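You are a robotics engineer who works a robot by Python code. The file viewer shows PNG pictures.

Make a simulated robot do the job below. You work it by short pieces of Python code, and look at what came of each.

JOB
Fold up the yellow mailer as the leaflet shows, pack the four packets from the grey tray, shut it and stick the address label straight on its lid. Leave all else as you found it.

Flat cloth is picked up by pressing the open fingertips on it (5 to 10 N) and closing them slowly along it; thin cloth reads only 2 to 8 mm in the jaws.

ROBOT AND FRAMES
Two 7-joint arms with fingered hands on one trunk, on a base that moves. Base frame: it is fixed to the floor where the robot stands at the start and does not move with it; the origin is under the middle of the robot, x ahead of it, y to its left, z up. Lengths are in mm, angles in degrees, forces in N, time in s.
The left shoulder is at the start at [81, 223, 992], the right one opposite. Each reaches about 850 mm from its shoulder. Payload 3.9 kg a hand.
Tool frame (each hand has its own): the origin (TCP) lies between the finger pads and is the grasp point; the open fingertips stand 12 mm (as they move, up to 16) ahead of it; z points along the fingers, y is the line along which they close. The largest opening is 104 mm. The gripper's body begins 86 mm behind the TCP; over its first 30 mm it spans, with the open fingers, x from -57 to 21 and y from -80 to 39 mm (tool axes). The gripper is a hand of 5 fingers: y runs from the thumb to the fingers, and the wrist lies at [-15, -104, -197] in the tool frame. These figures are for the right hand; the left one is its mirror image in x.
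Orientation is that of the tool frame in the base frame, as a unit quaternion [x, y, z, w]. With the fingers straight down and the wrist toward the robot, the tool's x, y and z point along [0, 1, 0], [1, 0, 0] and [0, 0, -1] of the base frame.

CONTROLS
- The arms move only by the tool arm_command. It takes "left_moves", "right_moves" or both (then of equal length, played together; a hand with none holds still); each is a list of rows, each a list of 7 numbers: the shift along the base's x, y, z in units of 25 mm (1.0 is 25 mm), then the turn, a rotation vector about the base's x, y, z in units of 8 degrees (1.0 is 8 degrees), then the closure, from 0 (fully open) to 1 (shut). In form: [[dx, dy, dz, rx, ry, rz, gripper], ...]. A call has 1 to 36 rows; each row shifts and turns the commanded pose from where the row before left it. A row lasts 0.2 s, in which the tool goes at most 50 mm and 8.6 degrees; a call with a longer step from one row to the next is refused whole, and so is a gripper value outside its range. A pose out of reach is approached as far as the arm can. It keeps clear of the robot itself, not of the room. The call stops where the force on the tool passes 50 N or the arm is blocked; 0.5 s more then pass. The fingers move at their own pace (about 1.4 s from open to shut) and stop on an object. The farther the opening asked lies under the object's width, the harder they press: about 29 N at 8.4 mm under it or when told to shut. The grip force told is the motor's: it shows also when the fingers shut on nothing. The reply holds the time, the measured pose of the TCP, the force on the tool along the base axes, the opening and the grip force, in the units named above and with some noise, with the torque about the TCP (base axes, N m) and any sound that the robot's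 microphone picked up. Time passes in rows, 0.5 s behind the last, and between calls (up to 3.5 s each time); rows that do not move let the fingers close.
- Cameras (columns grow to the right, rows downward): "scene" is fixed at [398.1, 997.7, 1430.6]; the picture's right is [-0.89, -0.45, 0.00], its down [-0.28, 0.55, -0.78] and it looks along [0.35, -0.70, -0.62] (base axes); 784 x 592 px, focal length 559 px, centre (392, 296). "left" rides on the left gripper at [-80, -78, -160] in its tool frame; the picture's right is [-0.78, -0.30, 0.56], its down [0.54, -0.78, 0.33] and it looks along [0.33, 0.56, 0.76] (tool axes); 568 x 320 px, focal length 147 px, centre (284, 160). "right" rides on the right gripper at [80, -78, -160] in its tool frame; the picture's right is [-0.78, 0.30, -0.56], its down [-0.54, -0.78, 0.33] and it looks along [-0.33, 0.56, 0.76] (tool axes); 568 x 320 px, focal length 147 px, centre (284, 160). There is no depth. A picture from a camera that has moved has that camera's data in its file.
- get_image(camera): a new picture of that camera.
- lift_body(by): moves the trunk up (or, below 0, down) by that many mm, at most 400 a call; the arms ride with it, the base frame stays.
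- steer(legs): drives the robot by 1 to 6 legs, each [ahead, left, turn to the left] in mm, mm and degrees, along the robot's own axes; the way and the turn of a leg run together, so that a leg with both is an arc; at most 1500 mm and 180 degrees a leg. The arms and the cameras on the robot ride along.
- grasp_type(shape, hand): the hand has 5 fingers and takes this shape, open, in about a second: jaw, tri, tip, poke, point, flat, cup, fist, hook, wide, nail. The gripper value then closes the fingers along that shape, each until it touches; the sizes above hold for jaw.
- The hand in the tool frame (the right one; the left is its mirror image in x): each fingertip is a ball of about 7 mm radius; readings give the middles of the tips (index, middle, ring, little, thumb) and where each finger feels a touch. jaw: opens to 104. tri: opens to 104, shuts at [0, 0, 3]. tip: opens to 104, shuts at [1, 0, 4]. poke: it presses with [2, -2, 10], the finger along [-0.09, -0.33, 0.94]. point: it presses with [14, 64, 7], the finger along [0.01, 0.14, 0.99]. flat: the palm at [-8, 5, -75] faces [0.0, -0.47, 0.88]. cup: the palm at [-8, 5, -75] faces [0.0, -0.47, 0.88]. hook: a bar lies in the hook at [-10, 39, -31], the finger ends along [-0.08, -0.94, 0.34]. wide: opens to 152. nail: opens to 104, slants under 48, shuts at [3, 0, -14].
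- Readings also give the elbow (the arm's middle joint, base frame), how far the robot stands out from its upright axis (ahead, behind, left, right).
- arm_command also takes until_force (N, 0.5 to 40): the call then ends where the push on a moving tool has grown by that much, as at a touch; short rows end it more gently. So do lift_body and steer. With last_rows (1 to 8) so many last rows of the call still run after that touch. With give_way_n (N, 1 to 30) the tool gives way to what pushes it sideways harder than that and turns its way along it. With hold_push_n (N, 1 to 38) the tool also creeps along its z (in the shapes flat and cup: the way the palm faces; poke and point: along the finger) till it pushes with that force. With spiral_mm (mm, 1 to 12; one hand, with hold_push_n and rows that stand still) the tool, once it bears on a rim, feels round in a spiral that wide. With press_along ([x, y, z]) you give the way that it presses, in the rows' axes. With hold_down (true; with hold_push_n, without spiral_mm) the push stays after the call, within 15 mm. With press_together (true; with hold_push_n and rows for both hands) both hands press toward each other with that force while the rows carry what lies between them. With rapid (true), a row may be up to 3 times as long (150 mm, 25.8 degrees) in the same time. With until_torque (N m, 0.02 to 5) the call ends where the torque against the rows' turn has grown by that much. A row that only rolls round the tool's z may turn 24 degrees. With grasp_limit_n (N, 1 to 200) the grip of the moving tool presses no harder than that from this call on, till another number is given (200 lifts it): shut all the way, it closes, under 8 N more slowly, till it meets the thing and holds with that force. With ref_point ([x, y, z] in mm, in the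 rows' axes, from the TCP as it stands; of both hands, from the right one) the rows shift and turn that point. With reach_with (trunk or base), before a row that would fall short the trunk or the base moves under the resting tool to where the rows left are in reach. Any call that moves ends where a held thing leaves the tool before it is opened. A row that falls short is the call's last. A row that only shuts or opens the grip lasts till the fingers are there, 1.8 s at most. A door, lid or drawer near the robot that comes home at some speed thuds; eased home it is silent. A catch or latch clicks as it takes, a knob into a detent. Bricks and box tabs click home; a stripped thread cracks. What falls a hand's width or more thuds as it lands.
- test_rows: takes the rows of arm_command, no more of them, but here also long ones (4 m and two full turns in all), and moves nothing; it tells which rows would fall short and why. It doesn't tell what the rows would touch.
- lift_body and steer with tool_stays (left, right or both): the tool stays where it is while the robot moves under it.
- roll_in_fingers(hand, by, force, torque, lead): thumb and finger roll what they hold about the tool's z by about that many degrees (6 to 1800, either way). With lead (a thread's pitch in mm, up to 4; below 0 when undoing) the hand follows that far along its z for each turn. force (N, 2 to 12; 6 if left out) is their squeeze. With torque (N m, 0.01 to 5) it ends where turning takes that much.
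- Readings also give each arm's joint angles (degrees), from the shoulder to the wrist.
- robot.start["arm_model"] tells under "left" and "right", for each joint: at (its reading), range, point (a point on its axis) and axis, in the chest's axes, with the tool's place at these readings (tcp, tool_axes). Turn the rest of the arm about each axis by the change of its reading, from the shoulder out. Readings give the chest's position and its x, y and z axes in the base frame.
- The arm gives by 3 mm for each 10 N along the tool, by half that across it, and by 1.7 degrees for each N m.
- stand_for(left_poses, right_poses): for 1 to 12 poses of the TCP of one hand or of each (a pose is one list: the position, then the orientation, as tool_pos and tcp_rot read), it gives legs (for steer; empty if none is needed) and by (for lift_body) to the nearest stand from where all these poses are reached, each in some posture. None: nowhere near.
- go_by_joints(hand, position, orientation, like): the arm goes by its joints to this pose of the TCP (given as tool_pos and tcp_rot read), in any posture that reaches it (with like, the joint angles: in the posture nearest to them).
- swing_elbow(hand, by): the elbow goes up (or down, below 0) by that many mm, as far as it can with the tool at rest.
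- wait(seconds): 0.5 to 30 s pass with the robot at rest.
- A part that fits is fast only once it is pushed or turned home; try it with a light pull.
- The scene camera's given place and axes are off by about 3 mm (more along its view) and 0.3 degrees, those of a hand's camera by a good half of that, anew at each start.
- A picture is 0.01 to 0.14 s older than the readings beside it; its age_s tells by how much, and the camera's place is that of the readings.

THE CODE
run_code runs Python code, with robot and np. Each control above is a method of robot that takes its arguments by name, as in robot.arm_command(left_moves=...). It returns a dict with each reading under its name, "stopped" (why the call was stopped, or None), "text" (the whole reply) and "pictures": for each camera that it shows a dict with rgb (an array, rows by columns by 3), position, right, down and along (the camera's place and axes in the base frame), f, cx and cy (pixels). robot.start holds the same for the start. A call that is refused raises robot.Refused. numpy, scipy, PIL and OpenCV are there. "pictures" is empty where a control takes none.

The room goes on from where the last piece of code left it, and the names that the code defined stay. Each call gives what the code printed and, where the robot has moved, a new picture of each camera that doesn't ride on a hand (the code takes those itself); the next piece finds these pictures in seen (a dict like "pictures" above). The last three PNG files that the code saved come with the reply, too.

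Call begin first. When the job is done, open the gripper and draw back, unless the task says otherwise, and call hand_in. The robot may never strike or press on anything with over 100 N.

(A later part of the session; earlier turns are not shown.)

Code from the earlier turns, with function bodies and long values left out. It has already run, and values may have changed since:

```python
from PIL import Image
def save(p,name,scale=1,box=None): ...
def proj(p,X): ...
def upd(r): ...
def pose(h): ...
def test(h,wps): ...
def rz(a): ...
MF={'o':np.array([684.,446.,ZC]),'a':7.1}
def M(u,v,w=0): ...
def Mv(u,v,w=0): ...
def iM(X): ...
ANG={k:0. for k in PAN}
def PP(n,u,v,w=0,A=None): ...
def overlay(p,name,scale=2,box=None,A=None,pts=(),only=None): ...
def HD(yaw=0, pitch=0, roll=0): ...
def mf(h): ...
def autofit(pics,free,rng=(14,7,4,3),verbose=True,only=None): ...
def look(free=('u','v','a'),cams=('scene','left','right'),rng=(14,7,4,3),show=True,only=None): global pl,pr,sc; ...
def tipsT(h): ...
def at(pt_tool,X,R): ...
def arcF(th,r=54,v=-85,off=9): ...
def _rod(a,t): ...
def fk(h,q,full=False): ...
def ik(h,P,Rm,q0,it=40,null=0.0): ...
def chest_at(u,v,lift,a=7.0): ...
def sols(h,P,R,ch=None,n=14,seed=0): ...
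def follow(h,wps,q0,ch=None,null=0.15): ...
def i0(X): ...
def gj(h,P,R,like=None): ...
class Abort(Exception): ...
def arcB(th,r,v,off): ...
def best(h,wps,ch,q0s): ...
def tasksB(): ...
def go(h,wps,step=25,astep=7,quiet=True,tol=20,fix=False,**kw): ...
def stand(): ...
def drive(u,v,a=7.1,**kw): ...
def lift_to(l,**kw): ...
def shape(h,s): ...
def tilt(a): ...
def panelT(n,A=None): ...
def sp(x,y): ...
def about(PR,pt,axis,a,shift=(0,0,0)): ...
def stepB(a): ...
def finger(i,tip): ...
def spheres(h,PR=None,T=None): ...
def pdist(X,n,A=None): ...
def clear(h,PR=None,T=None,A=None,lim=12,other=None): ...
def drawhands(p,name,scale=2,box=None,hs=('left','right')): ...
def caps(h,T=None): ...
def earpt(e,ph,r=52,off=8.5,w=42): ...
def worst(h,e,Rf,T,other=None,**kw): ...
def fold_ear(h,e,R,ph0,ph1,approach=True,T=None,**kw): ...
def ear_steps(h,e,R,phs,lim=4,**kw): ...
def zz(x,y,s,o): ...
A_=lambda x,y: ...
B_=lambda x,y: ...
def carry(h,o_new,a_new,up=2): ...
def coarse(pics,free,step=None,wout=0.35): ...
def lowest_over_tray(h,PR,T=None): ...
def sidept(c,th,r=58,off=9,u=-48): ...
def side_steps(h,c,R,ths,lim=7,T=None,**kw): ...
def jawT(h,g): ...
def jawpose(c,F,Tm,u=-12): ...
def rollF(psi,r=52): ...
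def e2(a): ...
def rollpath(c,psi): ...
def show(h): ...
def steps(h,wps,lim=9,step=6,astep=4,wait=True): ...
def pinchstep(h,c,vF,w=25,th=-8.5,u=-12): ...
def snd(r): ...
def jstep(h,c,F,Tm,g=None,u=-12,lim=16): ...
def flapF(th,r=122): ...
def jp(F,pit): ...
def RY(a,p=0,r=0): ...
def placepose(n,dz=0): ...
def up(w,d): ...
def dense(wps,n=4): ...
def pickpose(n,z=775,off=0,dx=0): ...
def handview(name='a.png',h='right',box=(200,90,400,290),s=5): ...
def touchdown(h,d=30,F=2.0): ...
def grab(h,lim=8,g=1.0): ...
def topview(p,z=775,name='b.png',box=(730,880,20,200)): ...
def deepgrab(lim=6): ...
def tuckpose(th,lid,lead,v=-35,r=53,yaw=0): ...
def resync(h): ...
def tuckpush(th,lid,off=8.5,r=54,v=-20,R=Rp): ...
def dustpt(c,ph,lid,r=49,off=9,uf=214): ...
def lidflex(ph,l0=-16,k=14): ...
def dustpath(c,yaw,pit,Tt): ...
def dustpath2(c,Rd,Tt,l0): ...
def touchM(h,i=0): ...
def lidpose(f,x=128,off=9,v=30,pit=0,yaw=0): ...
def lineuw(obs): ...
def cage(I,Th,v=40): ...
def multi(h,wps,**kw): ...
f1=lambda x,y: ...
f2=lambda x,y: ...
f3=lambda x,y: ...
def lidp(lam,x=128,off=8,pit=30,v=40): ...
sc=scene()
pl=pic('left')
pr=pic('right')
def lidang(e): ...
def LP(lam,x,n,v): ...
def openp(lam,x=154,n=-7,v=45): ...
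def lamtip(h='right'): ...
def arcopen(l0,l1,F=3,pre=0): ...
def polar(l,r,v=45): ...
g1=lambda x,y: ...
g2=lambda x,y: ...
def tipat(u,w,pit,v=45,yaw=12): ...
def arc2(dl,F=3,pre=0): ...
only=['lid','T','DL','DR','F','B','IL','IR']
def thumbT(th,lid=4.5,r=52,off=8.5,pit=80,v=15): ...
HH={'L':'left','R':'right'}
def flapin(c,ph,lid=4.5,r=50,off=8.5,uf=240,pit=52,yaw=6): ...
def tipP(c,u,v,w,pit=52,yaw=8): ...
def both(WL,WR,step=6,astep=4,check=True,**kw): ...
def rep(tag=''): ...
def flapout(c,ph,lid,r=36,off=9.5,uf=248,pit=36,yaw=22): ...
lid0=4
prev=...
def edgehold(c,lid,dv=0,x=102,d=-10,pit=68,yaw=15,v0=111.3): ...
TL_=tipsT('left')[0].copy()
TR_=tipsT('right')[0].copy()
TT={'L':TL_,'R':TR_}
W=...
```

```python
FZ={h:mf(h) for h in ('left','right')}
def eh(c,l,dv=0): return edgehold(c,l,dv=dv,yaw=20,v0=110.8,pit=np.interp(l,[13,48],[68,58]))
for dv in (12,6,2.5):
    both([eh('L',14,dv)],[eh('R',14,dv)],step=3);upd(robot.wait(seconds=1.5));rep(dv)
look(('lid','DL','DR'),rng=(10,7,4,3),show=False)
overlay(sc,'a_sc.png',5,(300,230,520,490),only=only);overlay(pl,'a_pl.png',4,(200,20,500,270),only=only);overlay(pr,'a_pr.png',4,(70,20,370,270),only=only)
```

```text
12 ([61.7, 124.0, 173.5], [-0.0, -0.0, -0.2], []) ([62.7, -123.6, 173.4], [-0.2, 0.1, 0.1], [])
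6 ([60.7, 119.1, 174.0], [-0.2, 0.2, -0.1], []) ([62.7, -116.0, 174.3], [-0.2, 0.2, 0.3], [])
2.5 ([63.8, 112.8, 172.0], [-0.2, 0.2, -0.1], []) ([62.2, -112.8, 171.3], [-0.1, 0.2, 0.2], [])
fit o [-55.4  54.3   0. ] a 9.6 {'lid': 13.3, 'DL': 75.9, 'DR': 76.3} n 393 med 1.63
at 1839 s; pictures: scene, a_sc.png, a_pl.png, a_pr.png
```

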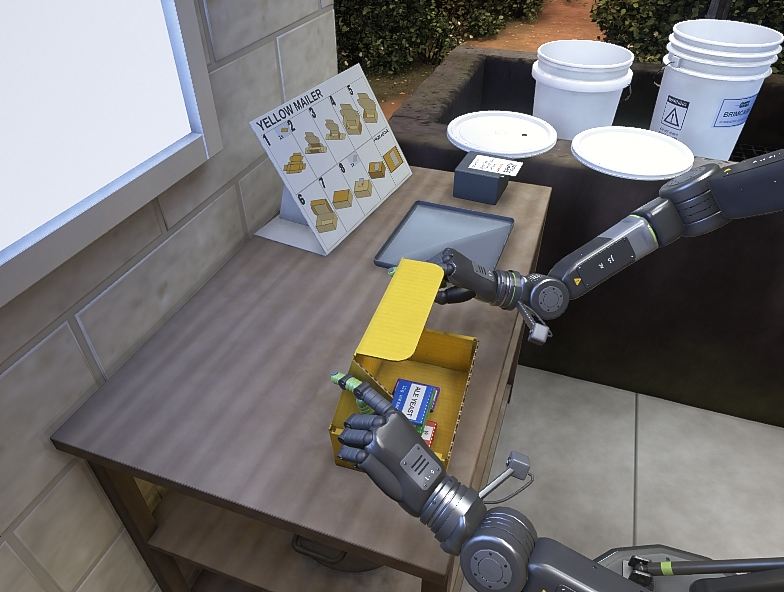

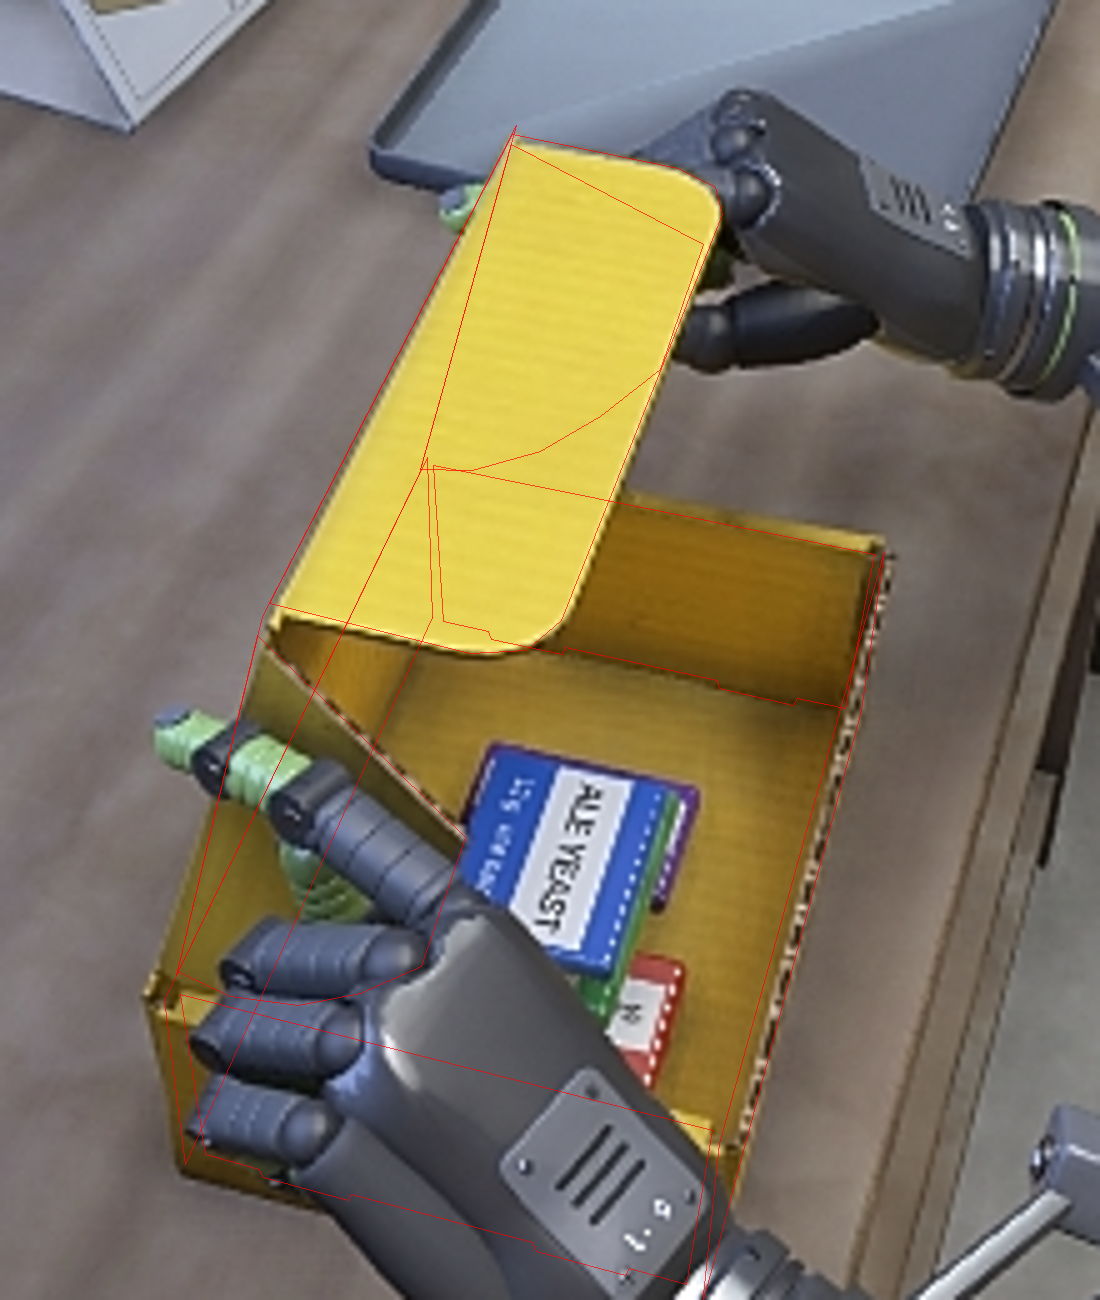

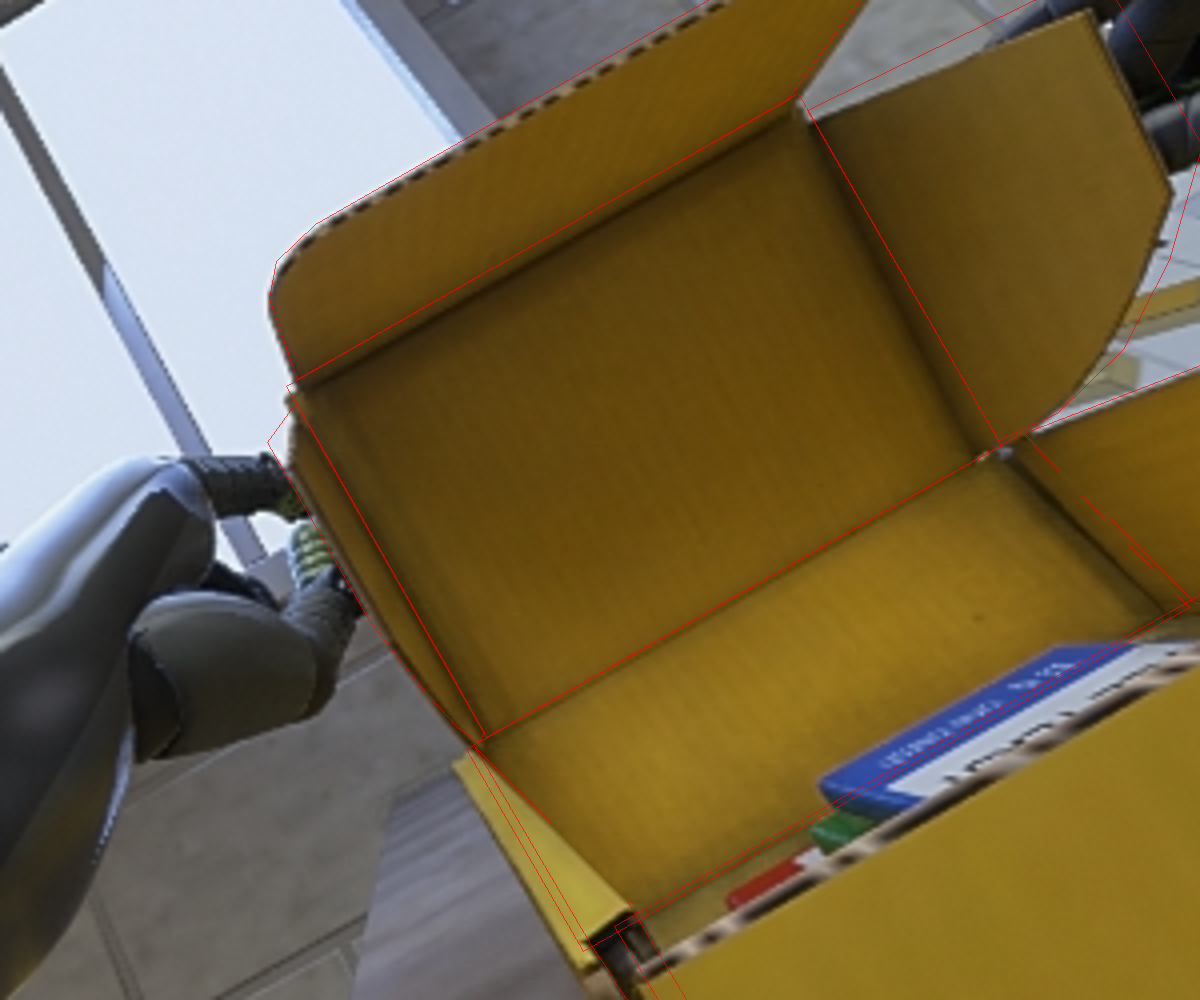

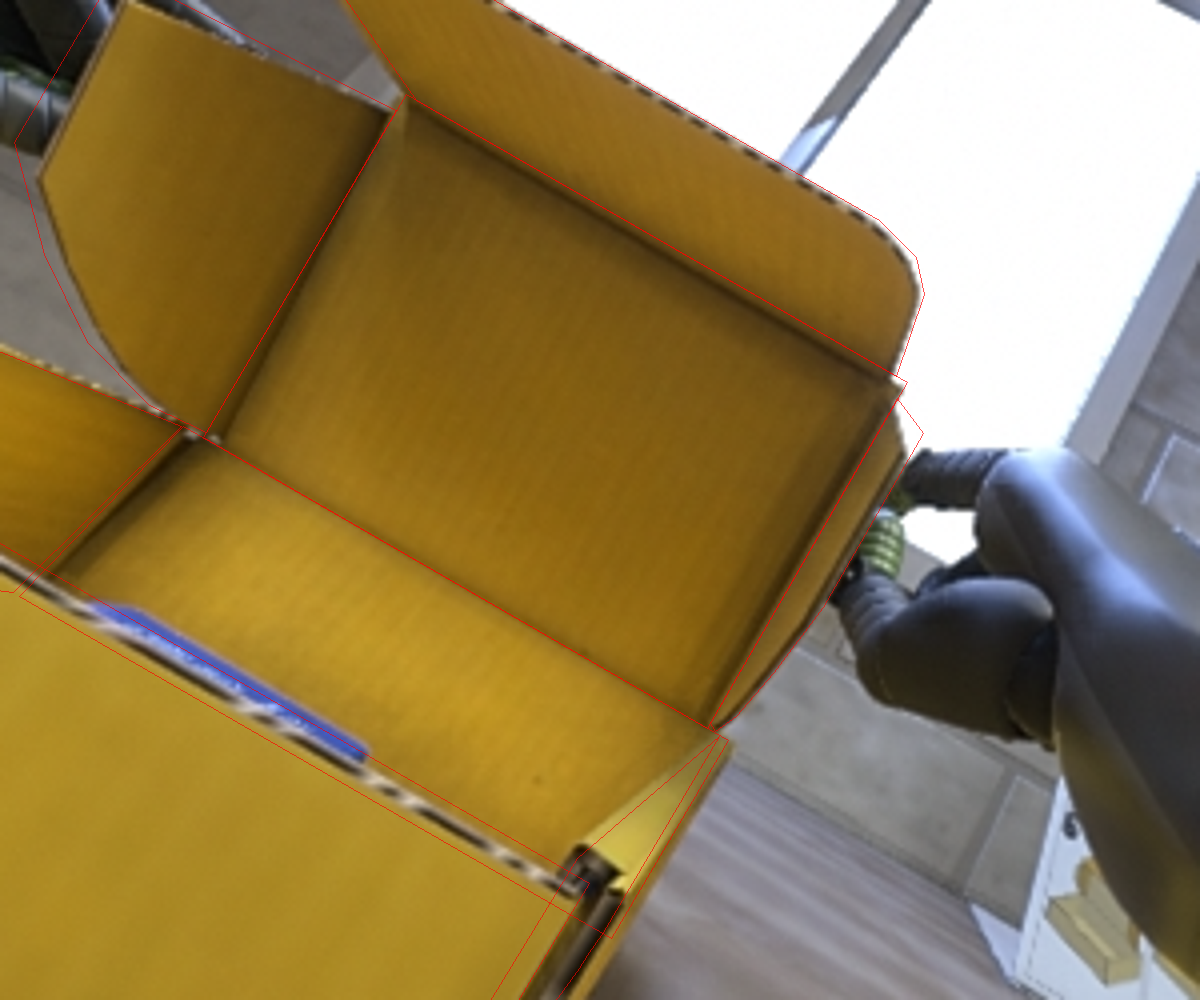

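```python
for dv in (0.5,-1.0,-2.5,-4):
    both([eh('L',14,dv)],[eh('R',14,dv)],step=3);upd(robot.wait(seconds=1.5));rep(dv)
    sq=((mf('left')-FZ['left'])[1]-(mf('right')-FZ['right'])[1])/2
    if sq>2: break
DV=dv
look(('lid','DL','DR'),rng=(10,7,4,3),show=False)
overlay(sc,'a_sc.png',5,(300,230,520,490),only=only);overlay(pl,'a_pl.png',4,(200,20,500,270),only=only);overlay(pr,'a_pr.png',4,(70,20,370,270),only=only)
```

```text
0.5 ([60.1, 111.3, 175.4], [0.0, 0.2, -0.2], []) ([61.9, -110.8, 174.2], [-0.0, -0.1, 0.4], [])
-1.0 ([63.2, 110.6, 173.3], [0.1, 0.6, -0.2], [4]) ([61.5, -109.3, 173.9], [-0.1, -0.3, 0.2], [])
-2.5 ([62.4, 108.9, 174.9], [0.3, 1.1, -0.2], [4]) ([63.6, -107.0, 173.1], [-0.2, -0.9, -0.2], [4])
-4 ([60.8, 108.6, 175.5], [-0.2, 1.5, 0.0], [0, 4]) ([62.2, -108.6, 174.0], [-0.3, -1.4, 0.0], [0, 4])
fit o [-55.4  54.3   0. ] a 9.6 {'lid': 14.1, 'DL': 80.0, 'DR': 83.1} n 320 med 1.09
at 1849 s; pictures: scene, a_sc.png, a_pl.png, a_pr.png
```

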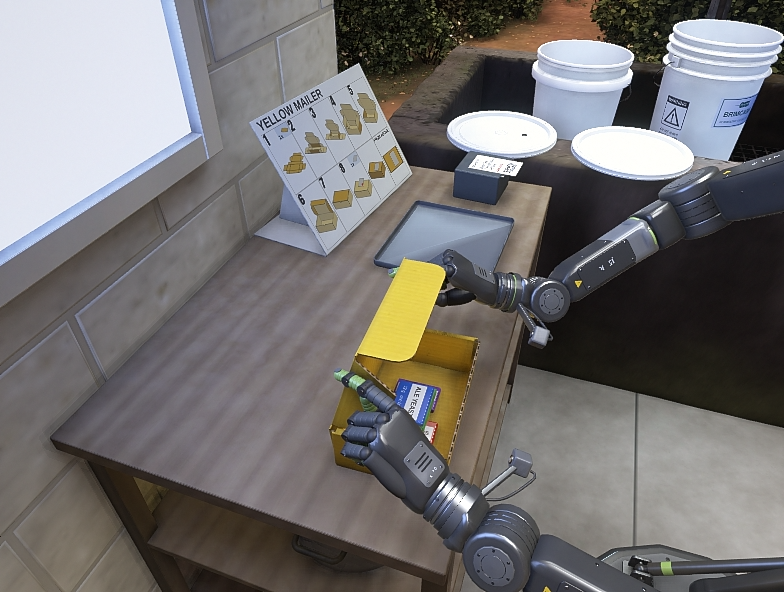

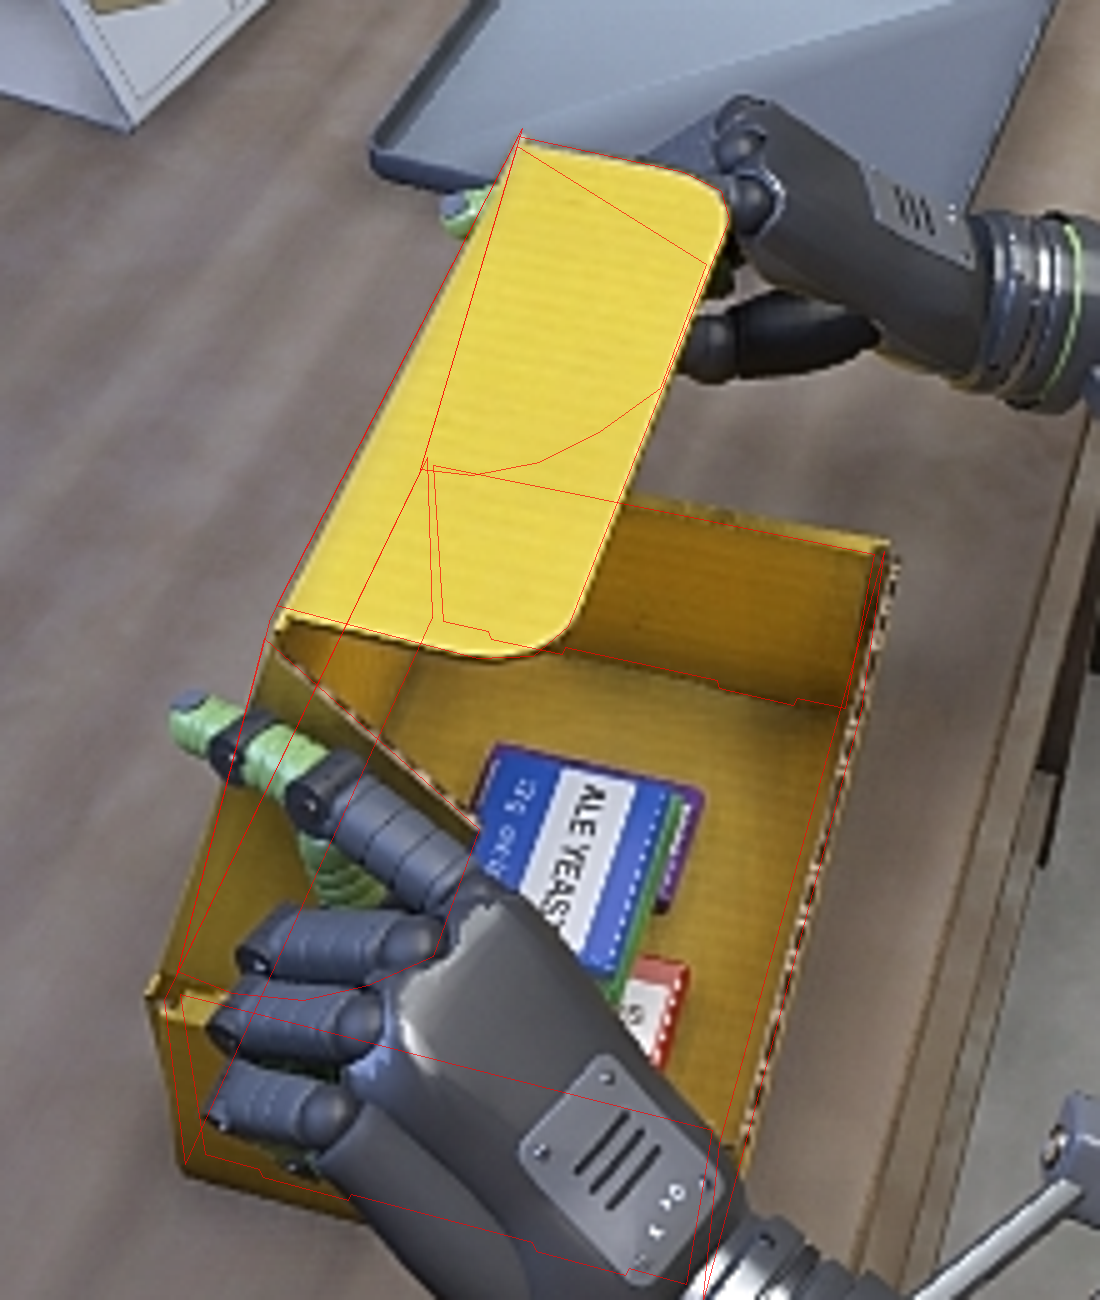

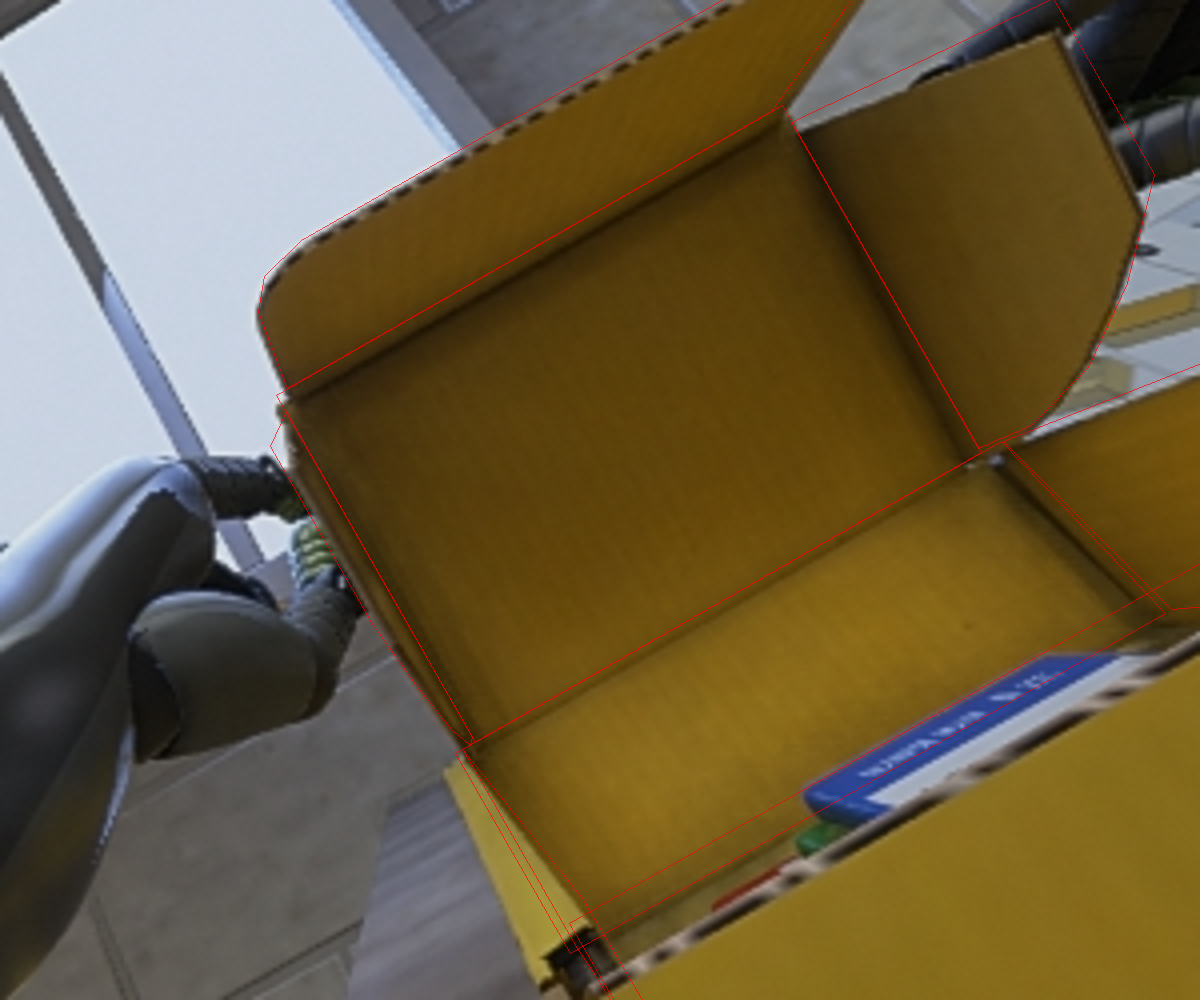

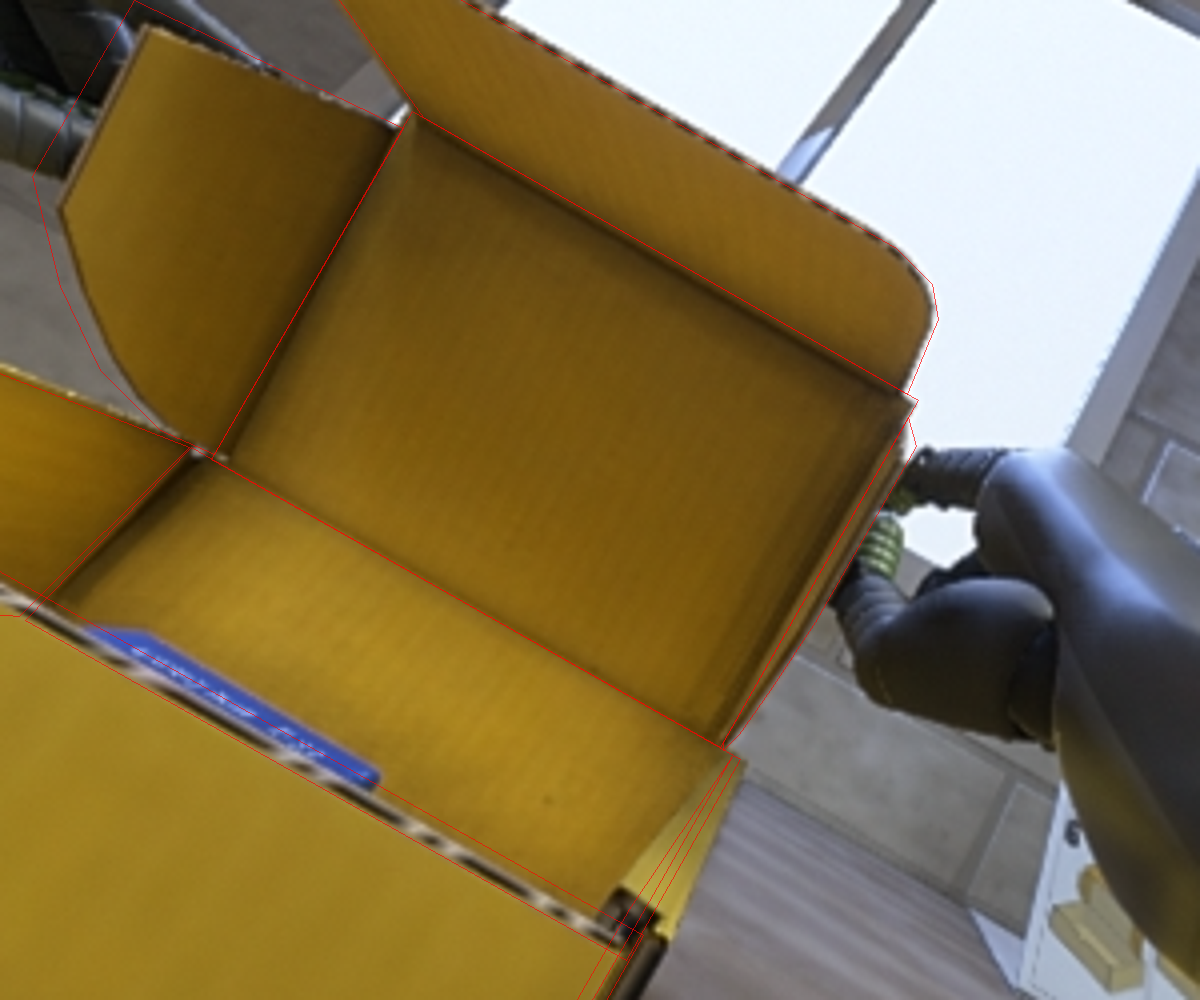

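```python
def eh2(c,l,dv,x): return edgehold(c,l,dv=dv,x=x,yaw=21,v0=110.8,pit=np.interp(l,[13,48],[68,58]))
both([eh2('L',14,-5.5,100)],[eh2('R',14,-5.5,100)],step=3);upd(robot.wait(seconds=1));rep()
prev=14
for l in (24,34):
    ls=np.linspace(prev,l,4)[1:];prev=l
    both(*[[eh2(c,x,-5.5,np.interp(x,[14,34],[100,96])) for x in ls] for c in 'LR'],step=3);upd(robot.wait(seconds=1));rep(l)
ANG.update({'lid':30,'DL':86,'DR':86})
look(('u','v','a','lid'),rng=(14,7,4,3),show=False)
overlay(sc,'a_sc.png',5,(300,230,520,490),only=only);overlay(pl,'a_pl.png',4,(200,20,500,270),only=only);overlay(pr,'a_pr.png',4,(70,20,370,270),only=only)
```

```text
([61.6, 106.5, 172.7], [-1.0, 3.1, 0.8], [0, 4]) ([61.7, -106.8, 170.8], [0.4, -2.1, 1.5], [0, 4])
24 ([47.0, 107.5, 166.7], [0.0, 3.8, 0.2], [0]) ([46.7, -104.8, 166.0], [-0.3, -4.0, 1.3], [0])
34 ([32.6, 106.4, 160.3], [-0.1, 4.6, 0.4], [0]) ([32.3, -105.9, 156.8], [0.3, -3.6, 0.9], [0])
fit o [-57.4  55.1   0. ] a 6.4 {'lid': 31.6} n 412 med 1.25
at 1858 s; pictures: scene, a_sc.png, a_pl.png, a_pr.png
```

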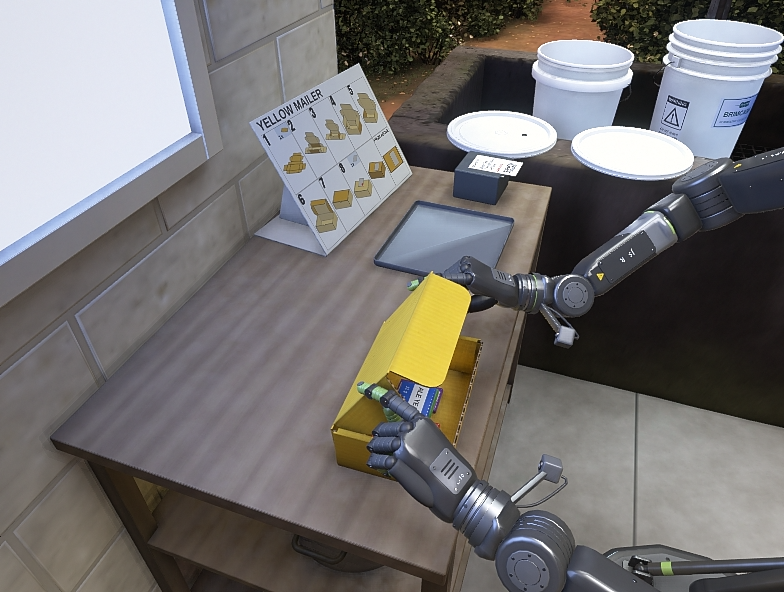

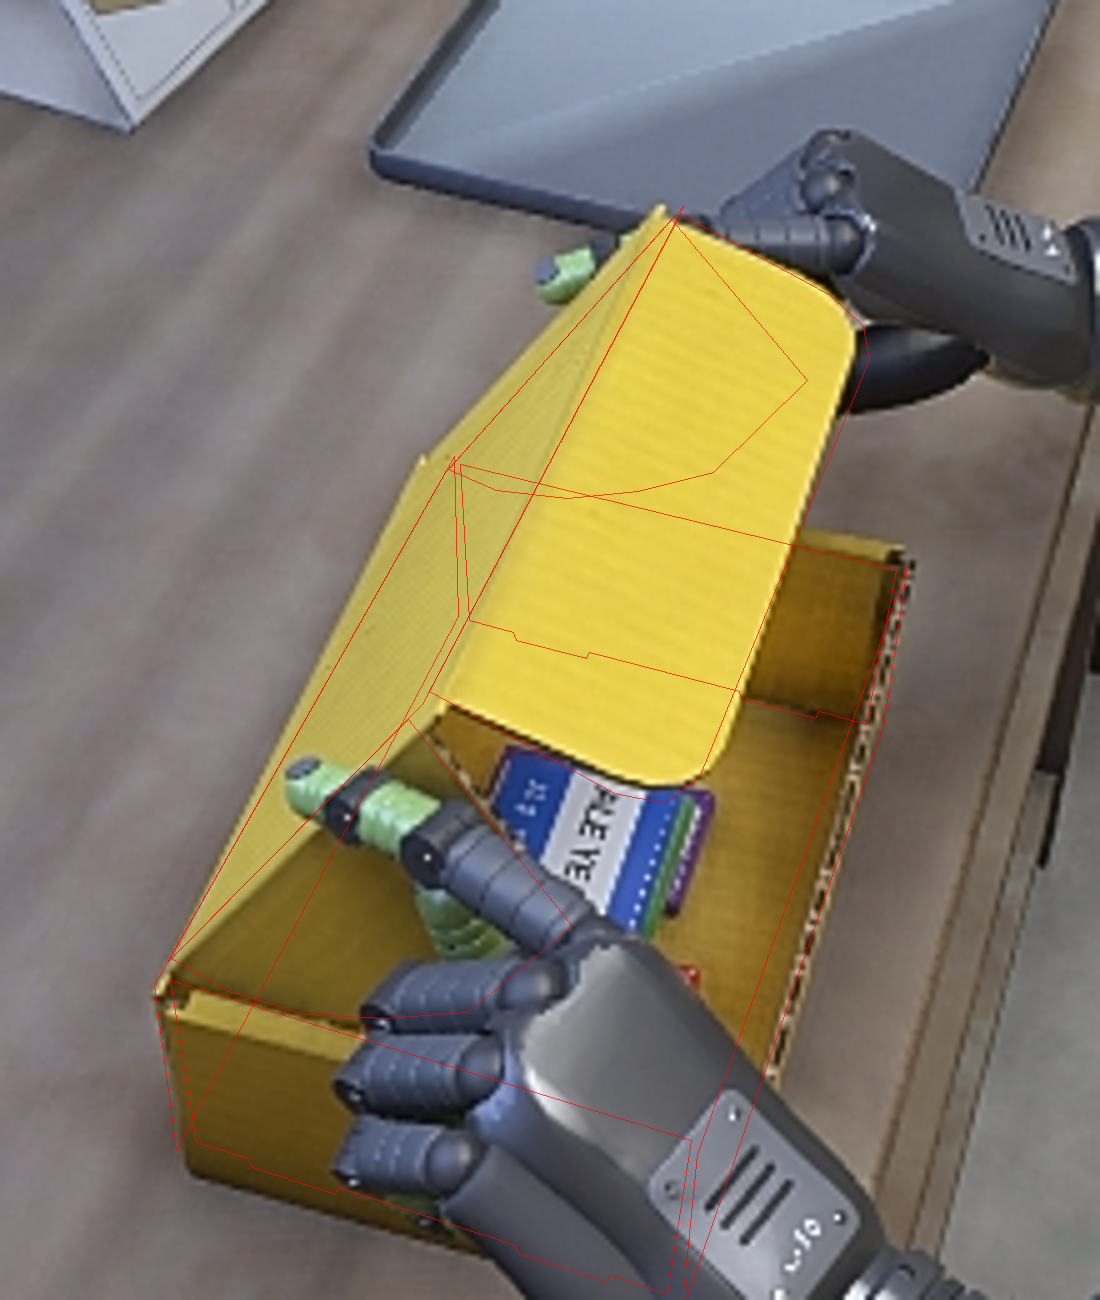

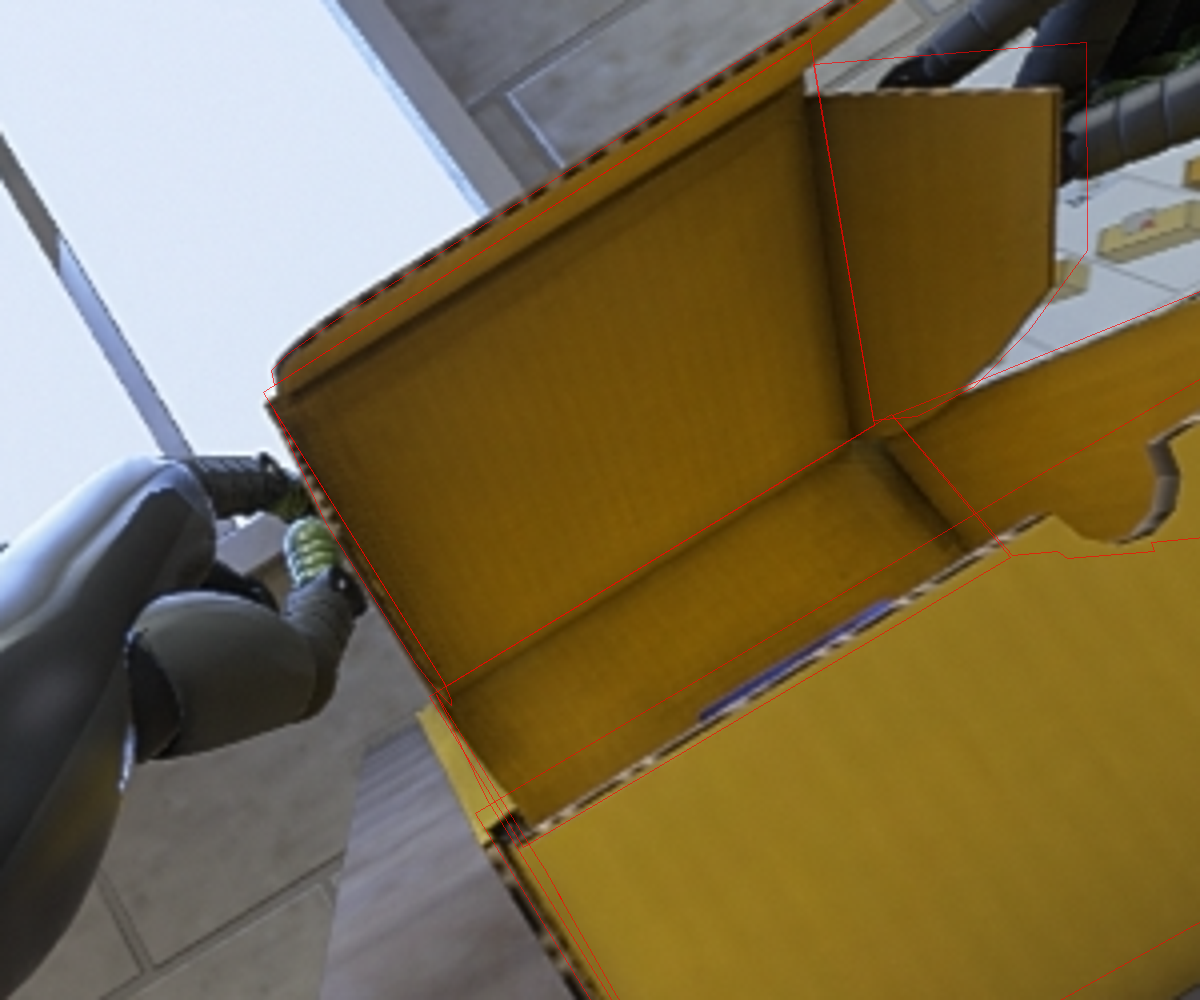

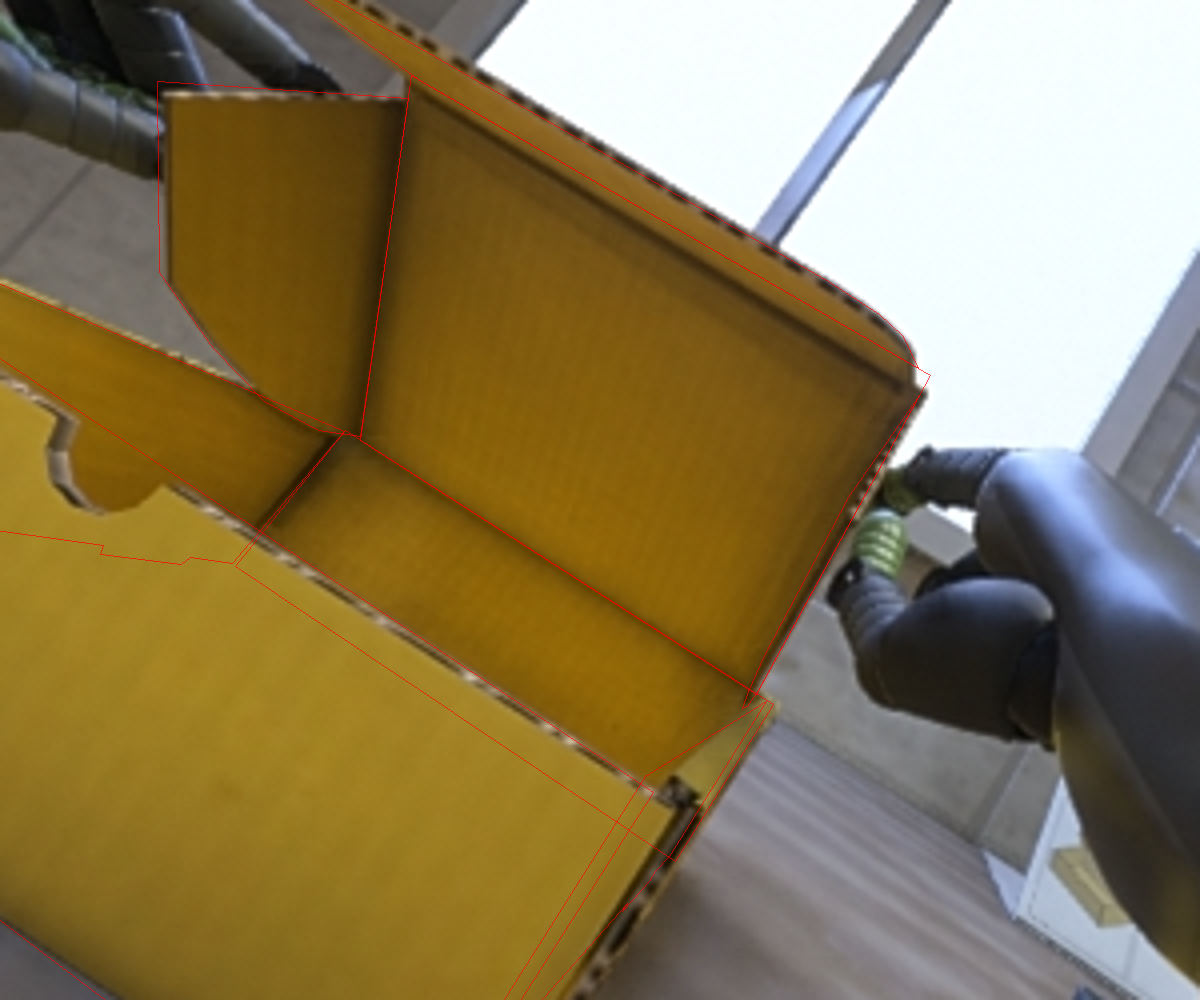

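```python
MF['o']=np.array([623.2,494.2,762.]);MF['a']=9.612
ls=np.linspace(34,50,6)[1:]
both(*[[eh2(c,x,np.interp(x,[34,50],[-5.5,-4.5]),np.interp(x,[34,50],[96,95])) for x in ls] for c in 'LR'],step=3);upd(robot.wait(seconds=1));rep(50)
both(*[[eh2(c,50,2,96),eh2(c,50,25,100)] for c in 'LR'],step=3);upd(robot.wait(seconds=1));rep()
both(*[[tipP(c,-30,165,190,45,20)] for c in 'LR'],step=10);upd(robot.wait(seconds=2))
ANG.update({'lid':45,'DL':88,'DR':88})
look(('u','v','a','lid'),rng=(14,7,4,3),show=False)
overlay(sc,'a_sc.png',5,(300,230,520,490),only=only);overlay(pl,'a_pl.png',4,(200,40,500,290),only=only);overlay(pr,'a_pr.png',4,(70,40,370,290),only=only)
```

```text
50 ([9.0, 107.9, 141.5], [-0.3, 1.5, 0.3], [0]) ([7.7, -105.4, 141.9], [0.2, -1.5, 1.4], [0])
 ([6.1, 136.3, 144.9], [-0.0, 0.1, -0.2], []) ([8.0, -133.5, 142.1], [-0.1, 0.3, 0.0], [])
fit o [-63.   56.5   0. ] a 7.1 {'lid': 19.0} n 636 med 1.08
at 1869 s; pictures: scene, a_sc.png, a_pl.png, a_pr.png
```

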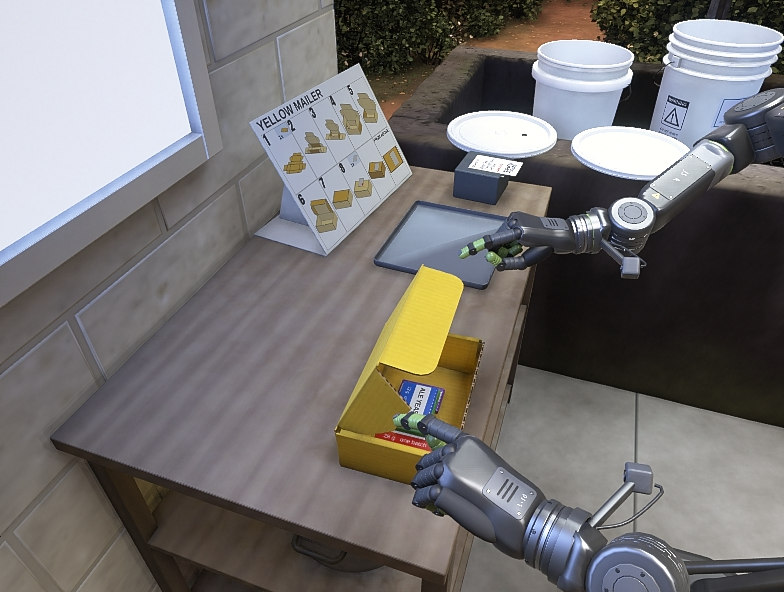

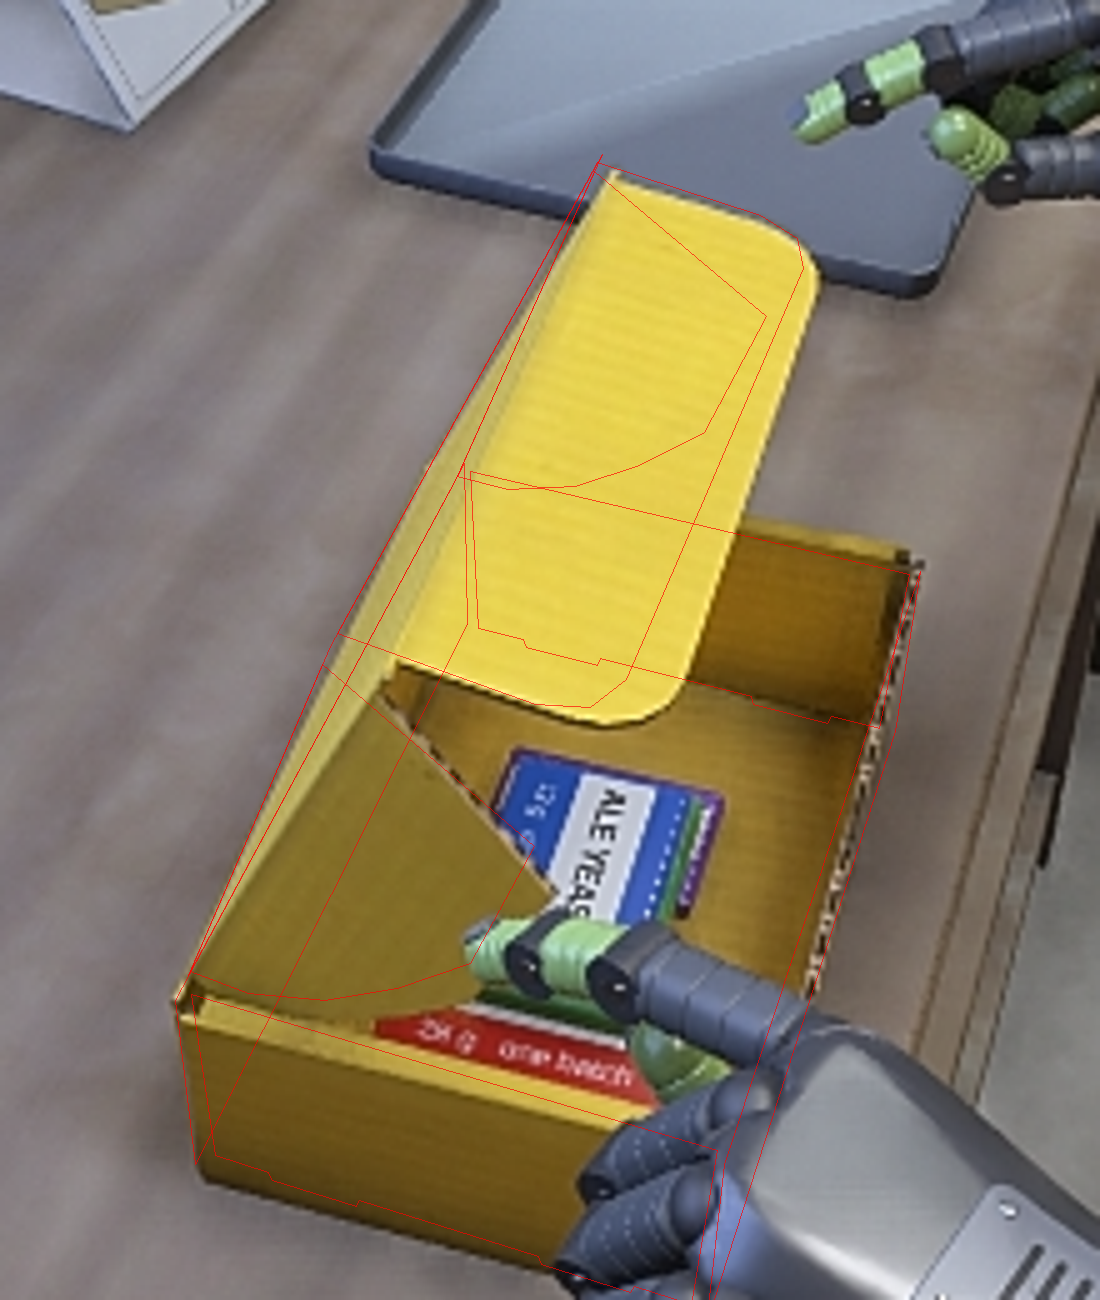

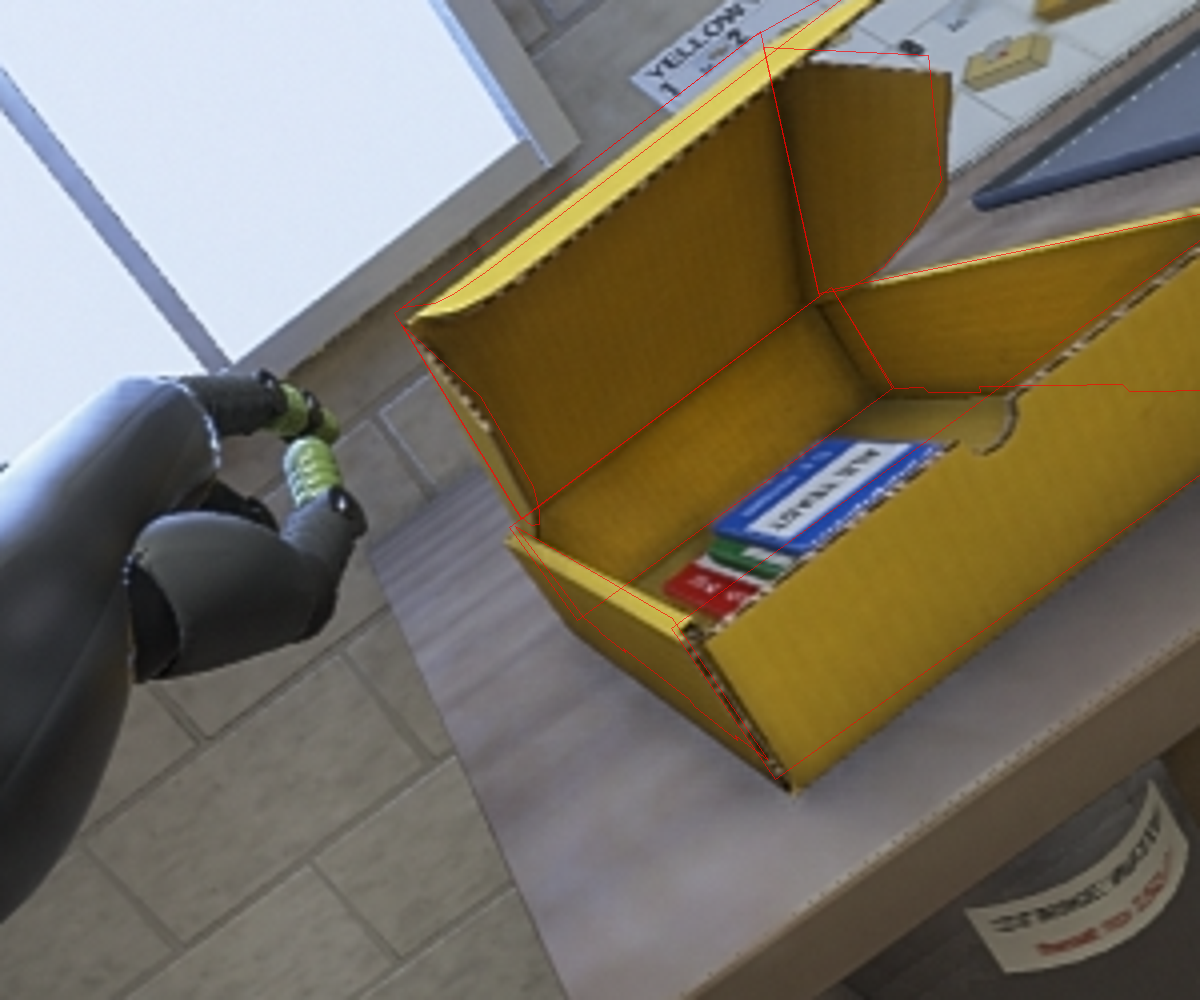

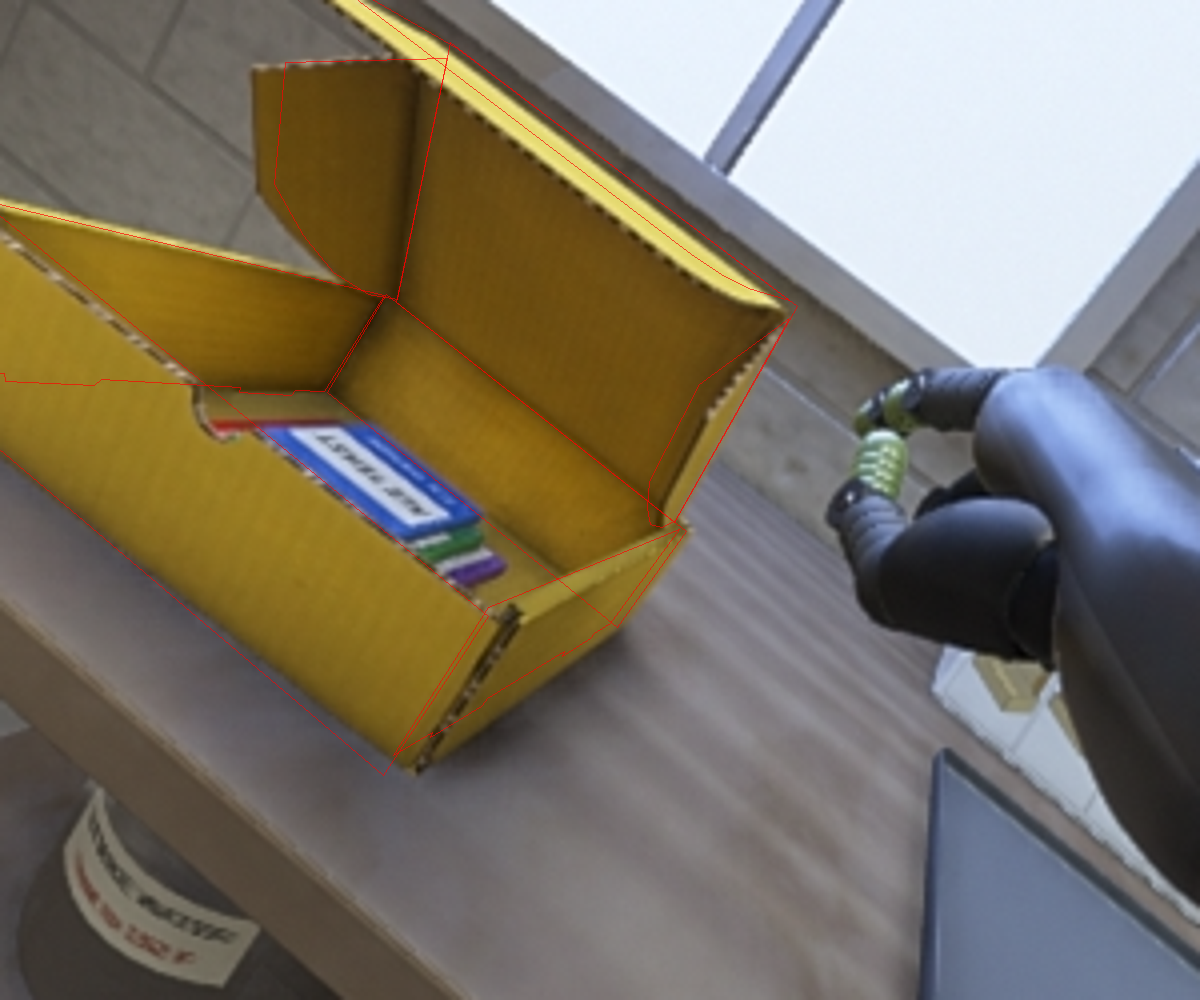

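```python
MF['o']=np.array([623.2,494.2,762.])+rz(9.6).apply([-7,0,0]);MF['a']=9.6
ANG.update({'lid':24,'DL':80,'DR':80,'T':80})
autofit([sc,pl,pr],['u','v','a','lid','DL','DR'],rng=(5,4,3))
overlay(sc,'a_sc.png',5,(300,230,520,490),only=only)
def zoomat(p,X,r,s,name):
    a,b=proj(p,X);save(p,name,s,(int(a-r),int(b-r),int(a+r),int(b+r)))
ims=[]
for p,X,r in ((sc,M(55,108,78),25),(pl,M(55,108,78),25),(pr,M(55,-108,78),25),(pl,M(55,-108,78),20),(pr,M(55,108,78),20)):
    a,b=proj(p,X);ims.append(Image.fromarray(p['rgb']).crop((int(a-r),int(b-r),int(a+r),int(b+r))).resize((500,500),Image.LANCZOS))
o=Image.new('RGB',(1500,1000))
for i,m in enumerate(ims):o.paste(m,(500*(i%3),500*(i//3)))
o.save('b.png')
```

```text
fit o [-62.9  56.4   0. ] a 7.2 {'lid': 19.0, 'DL': 75.3, 'DR': 79.3} n 658 med 1.07
at 1869 s; pictures: a_sc.png, b.png
```

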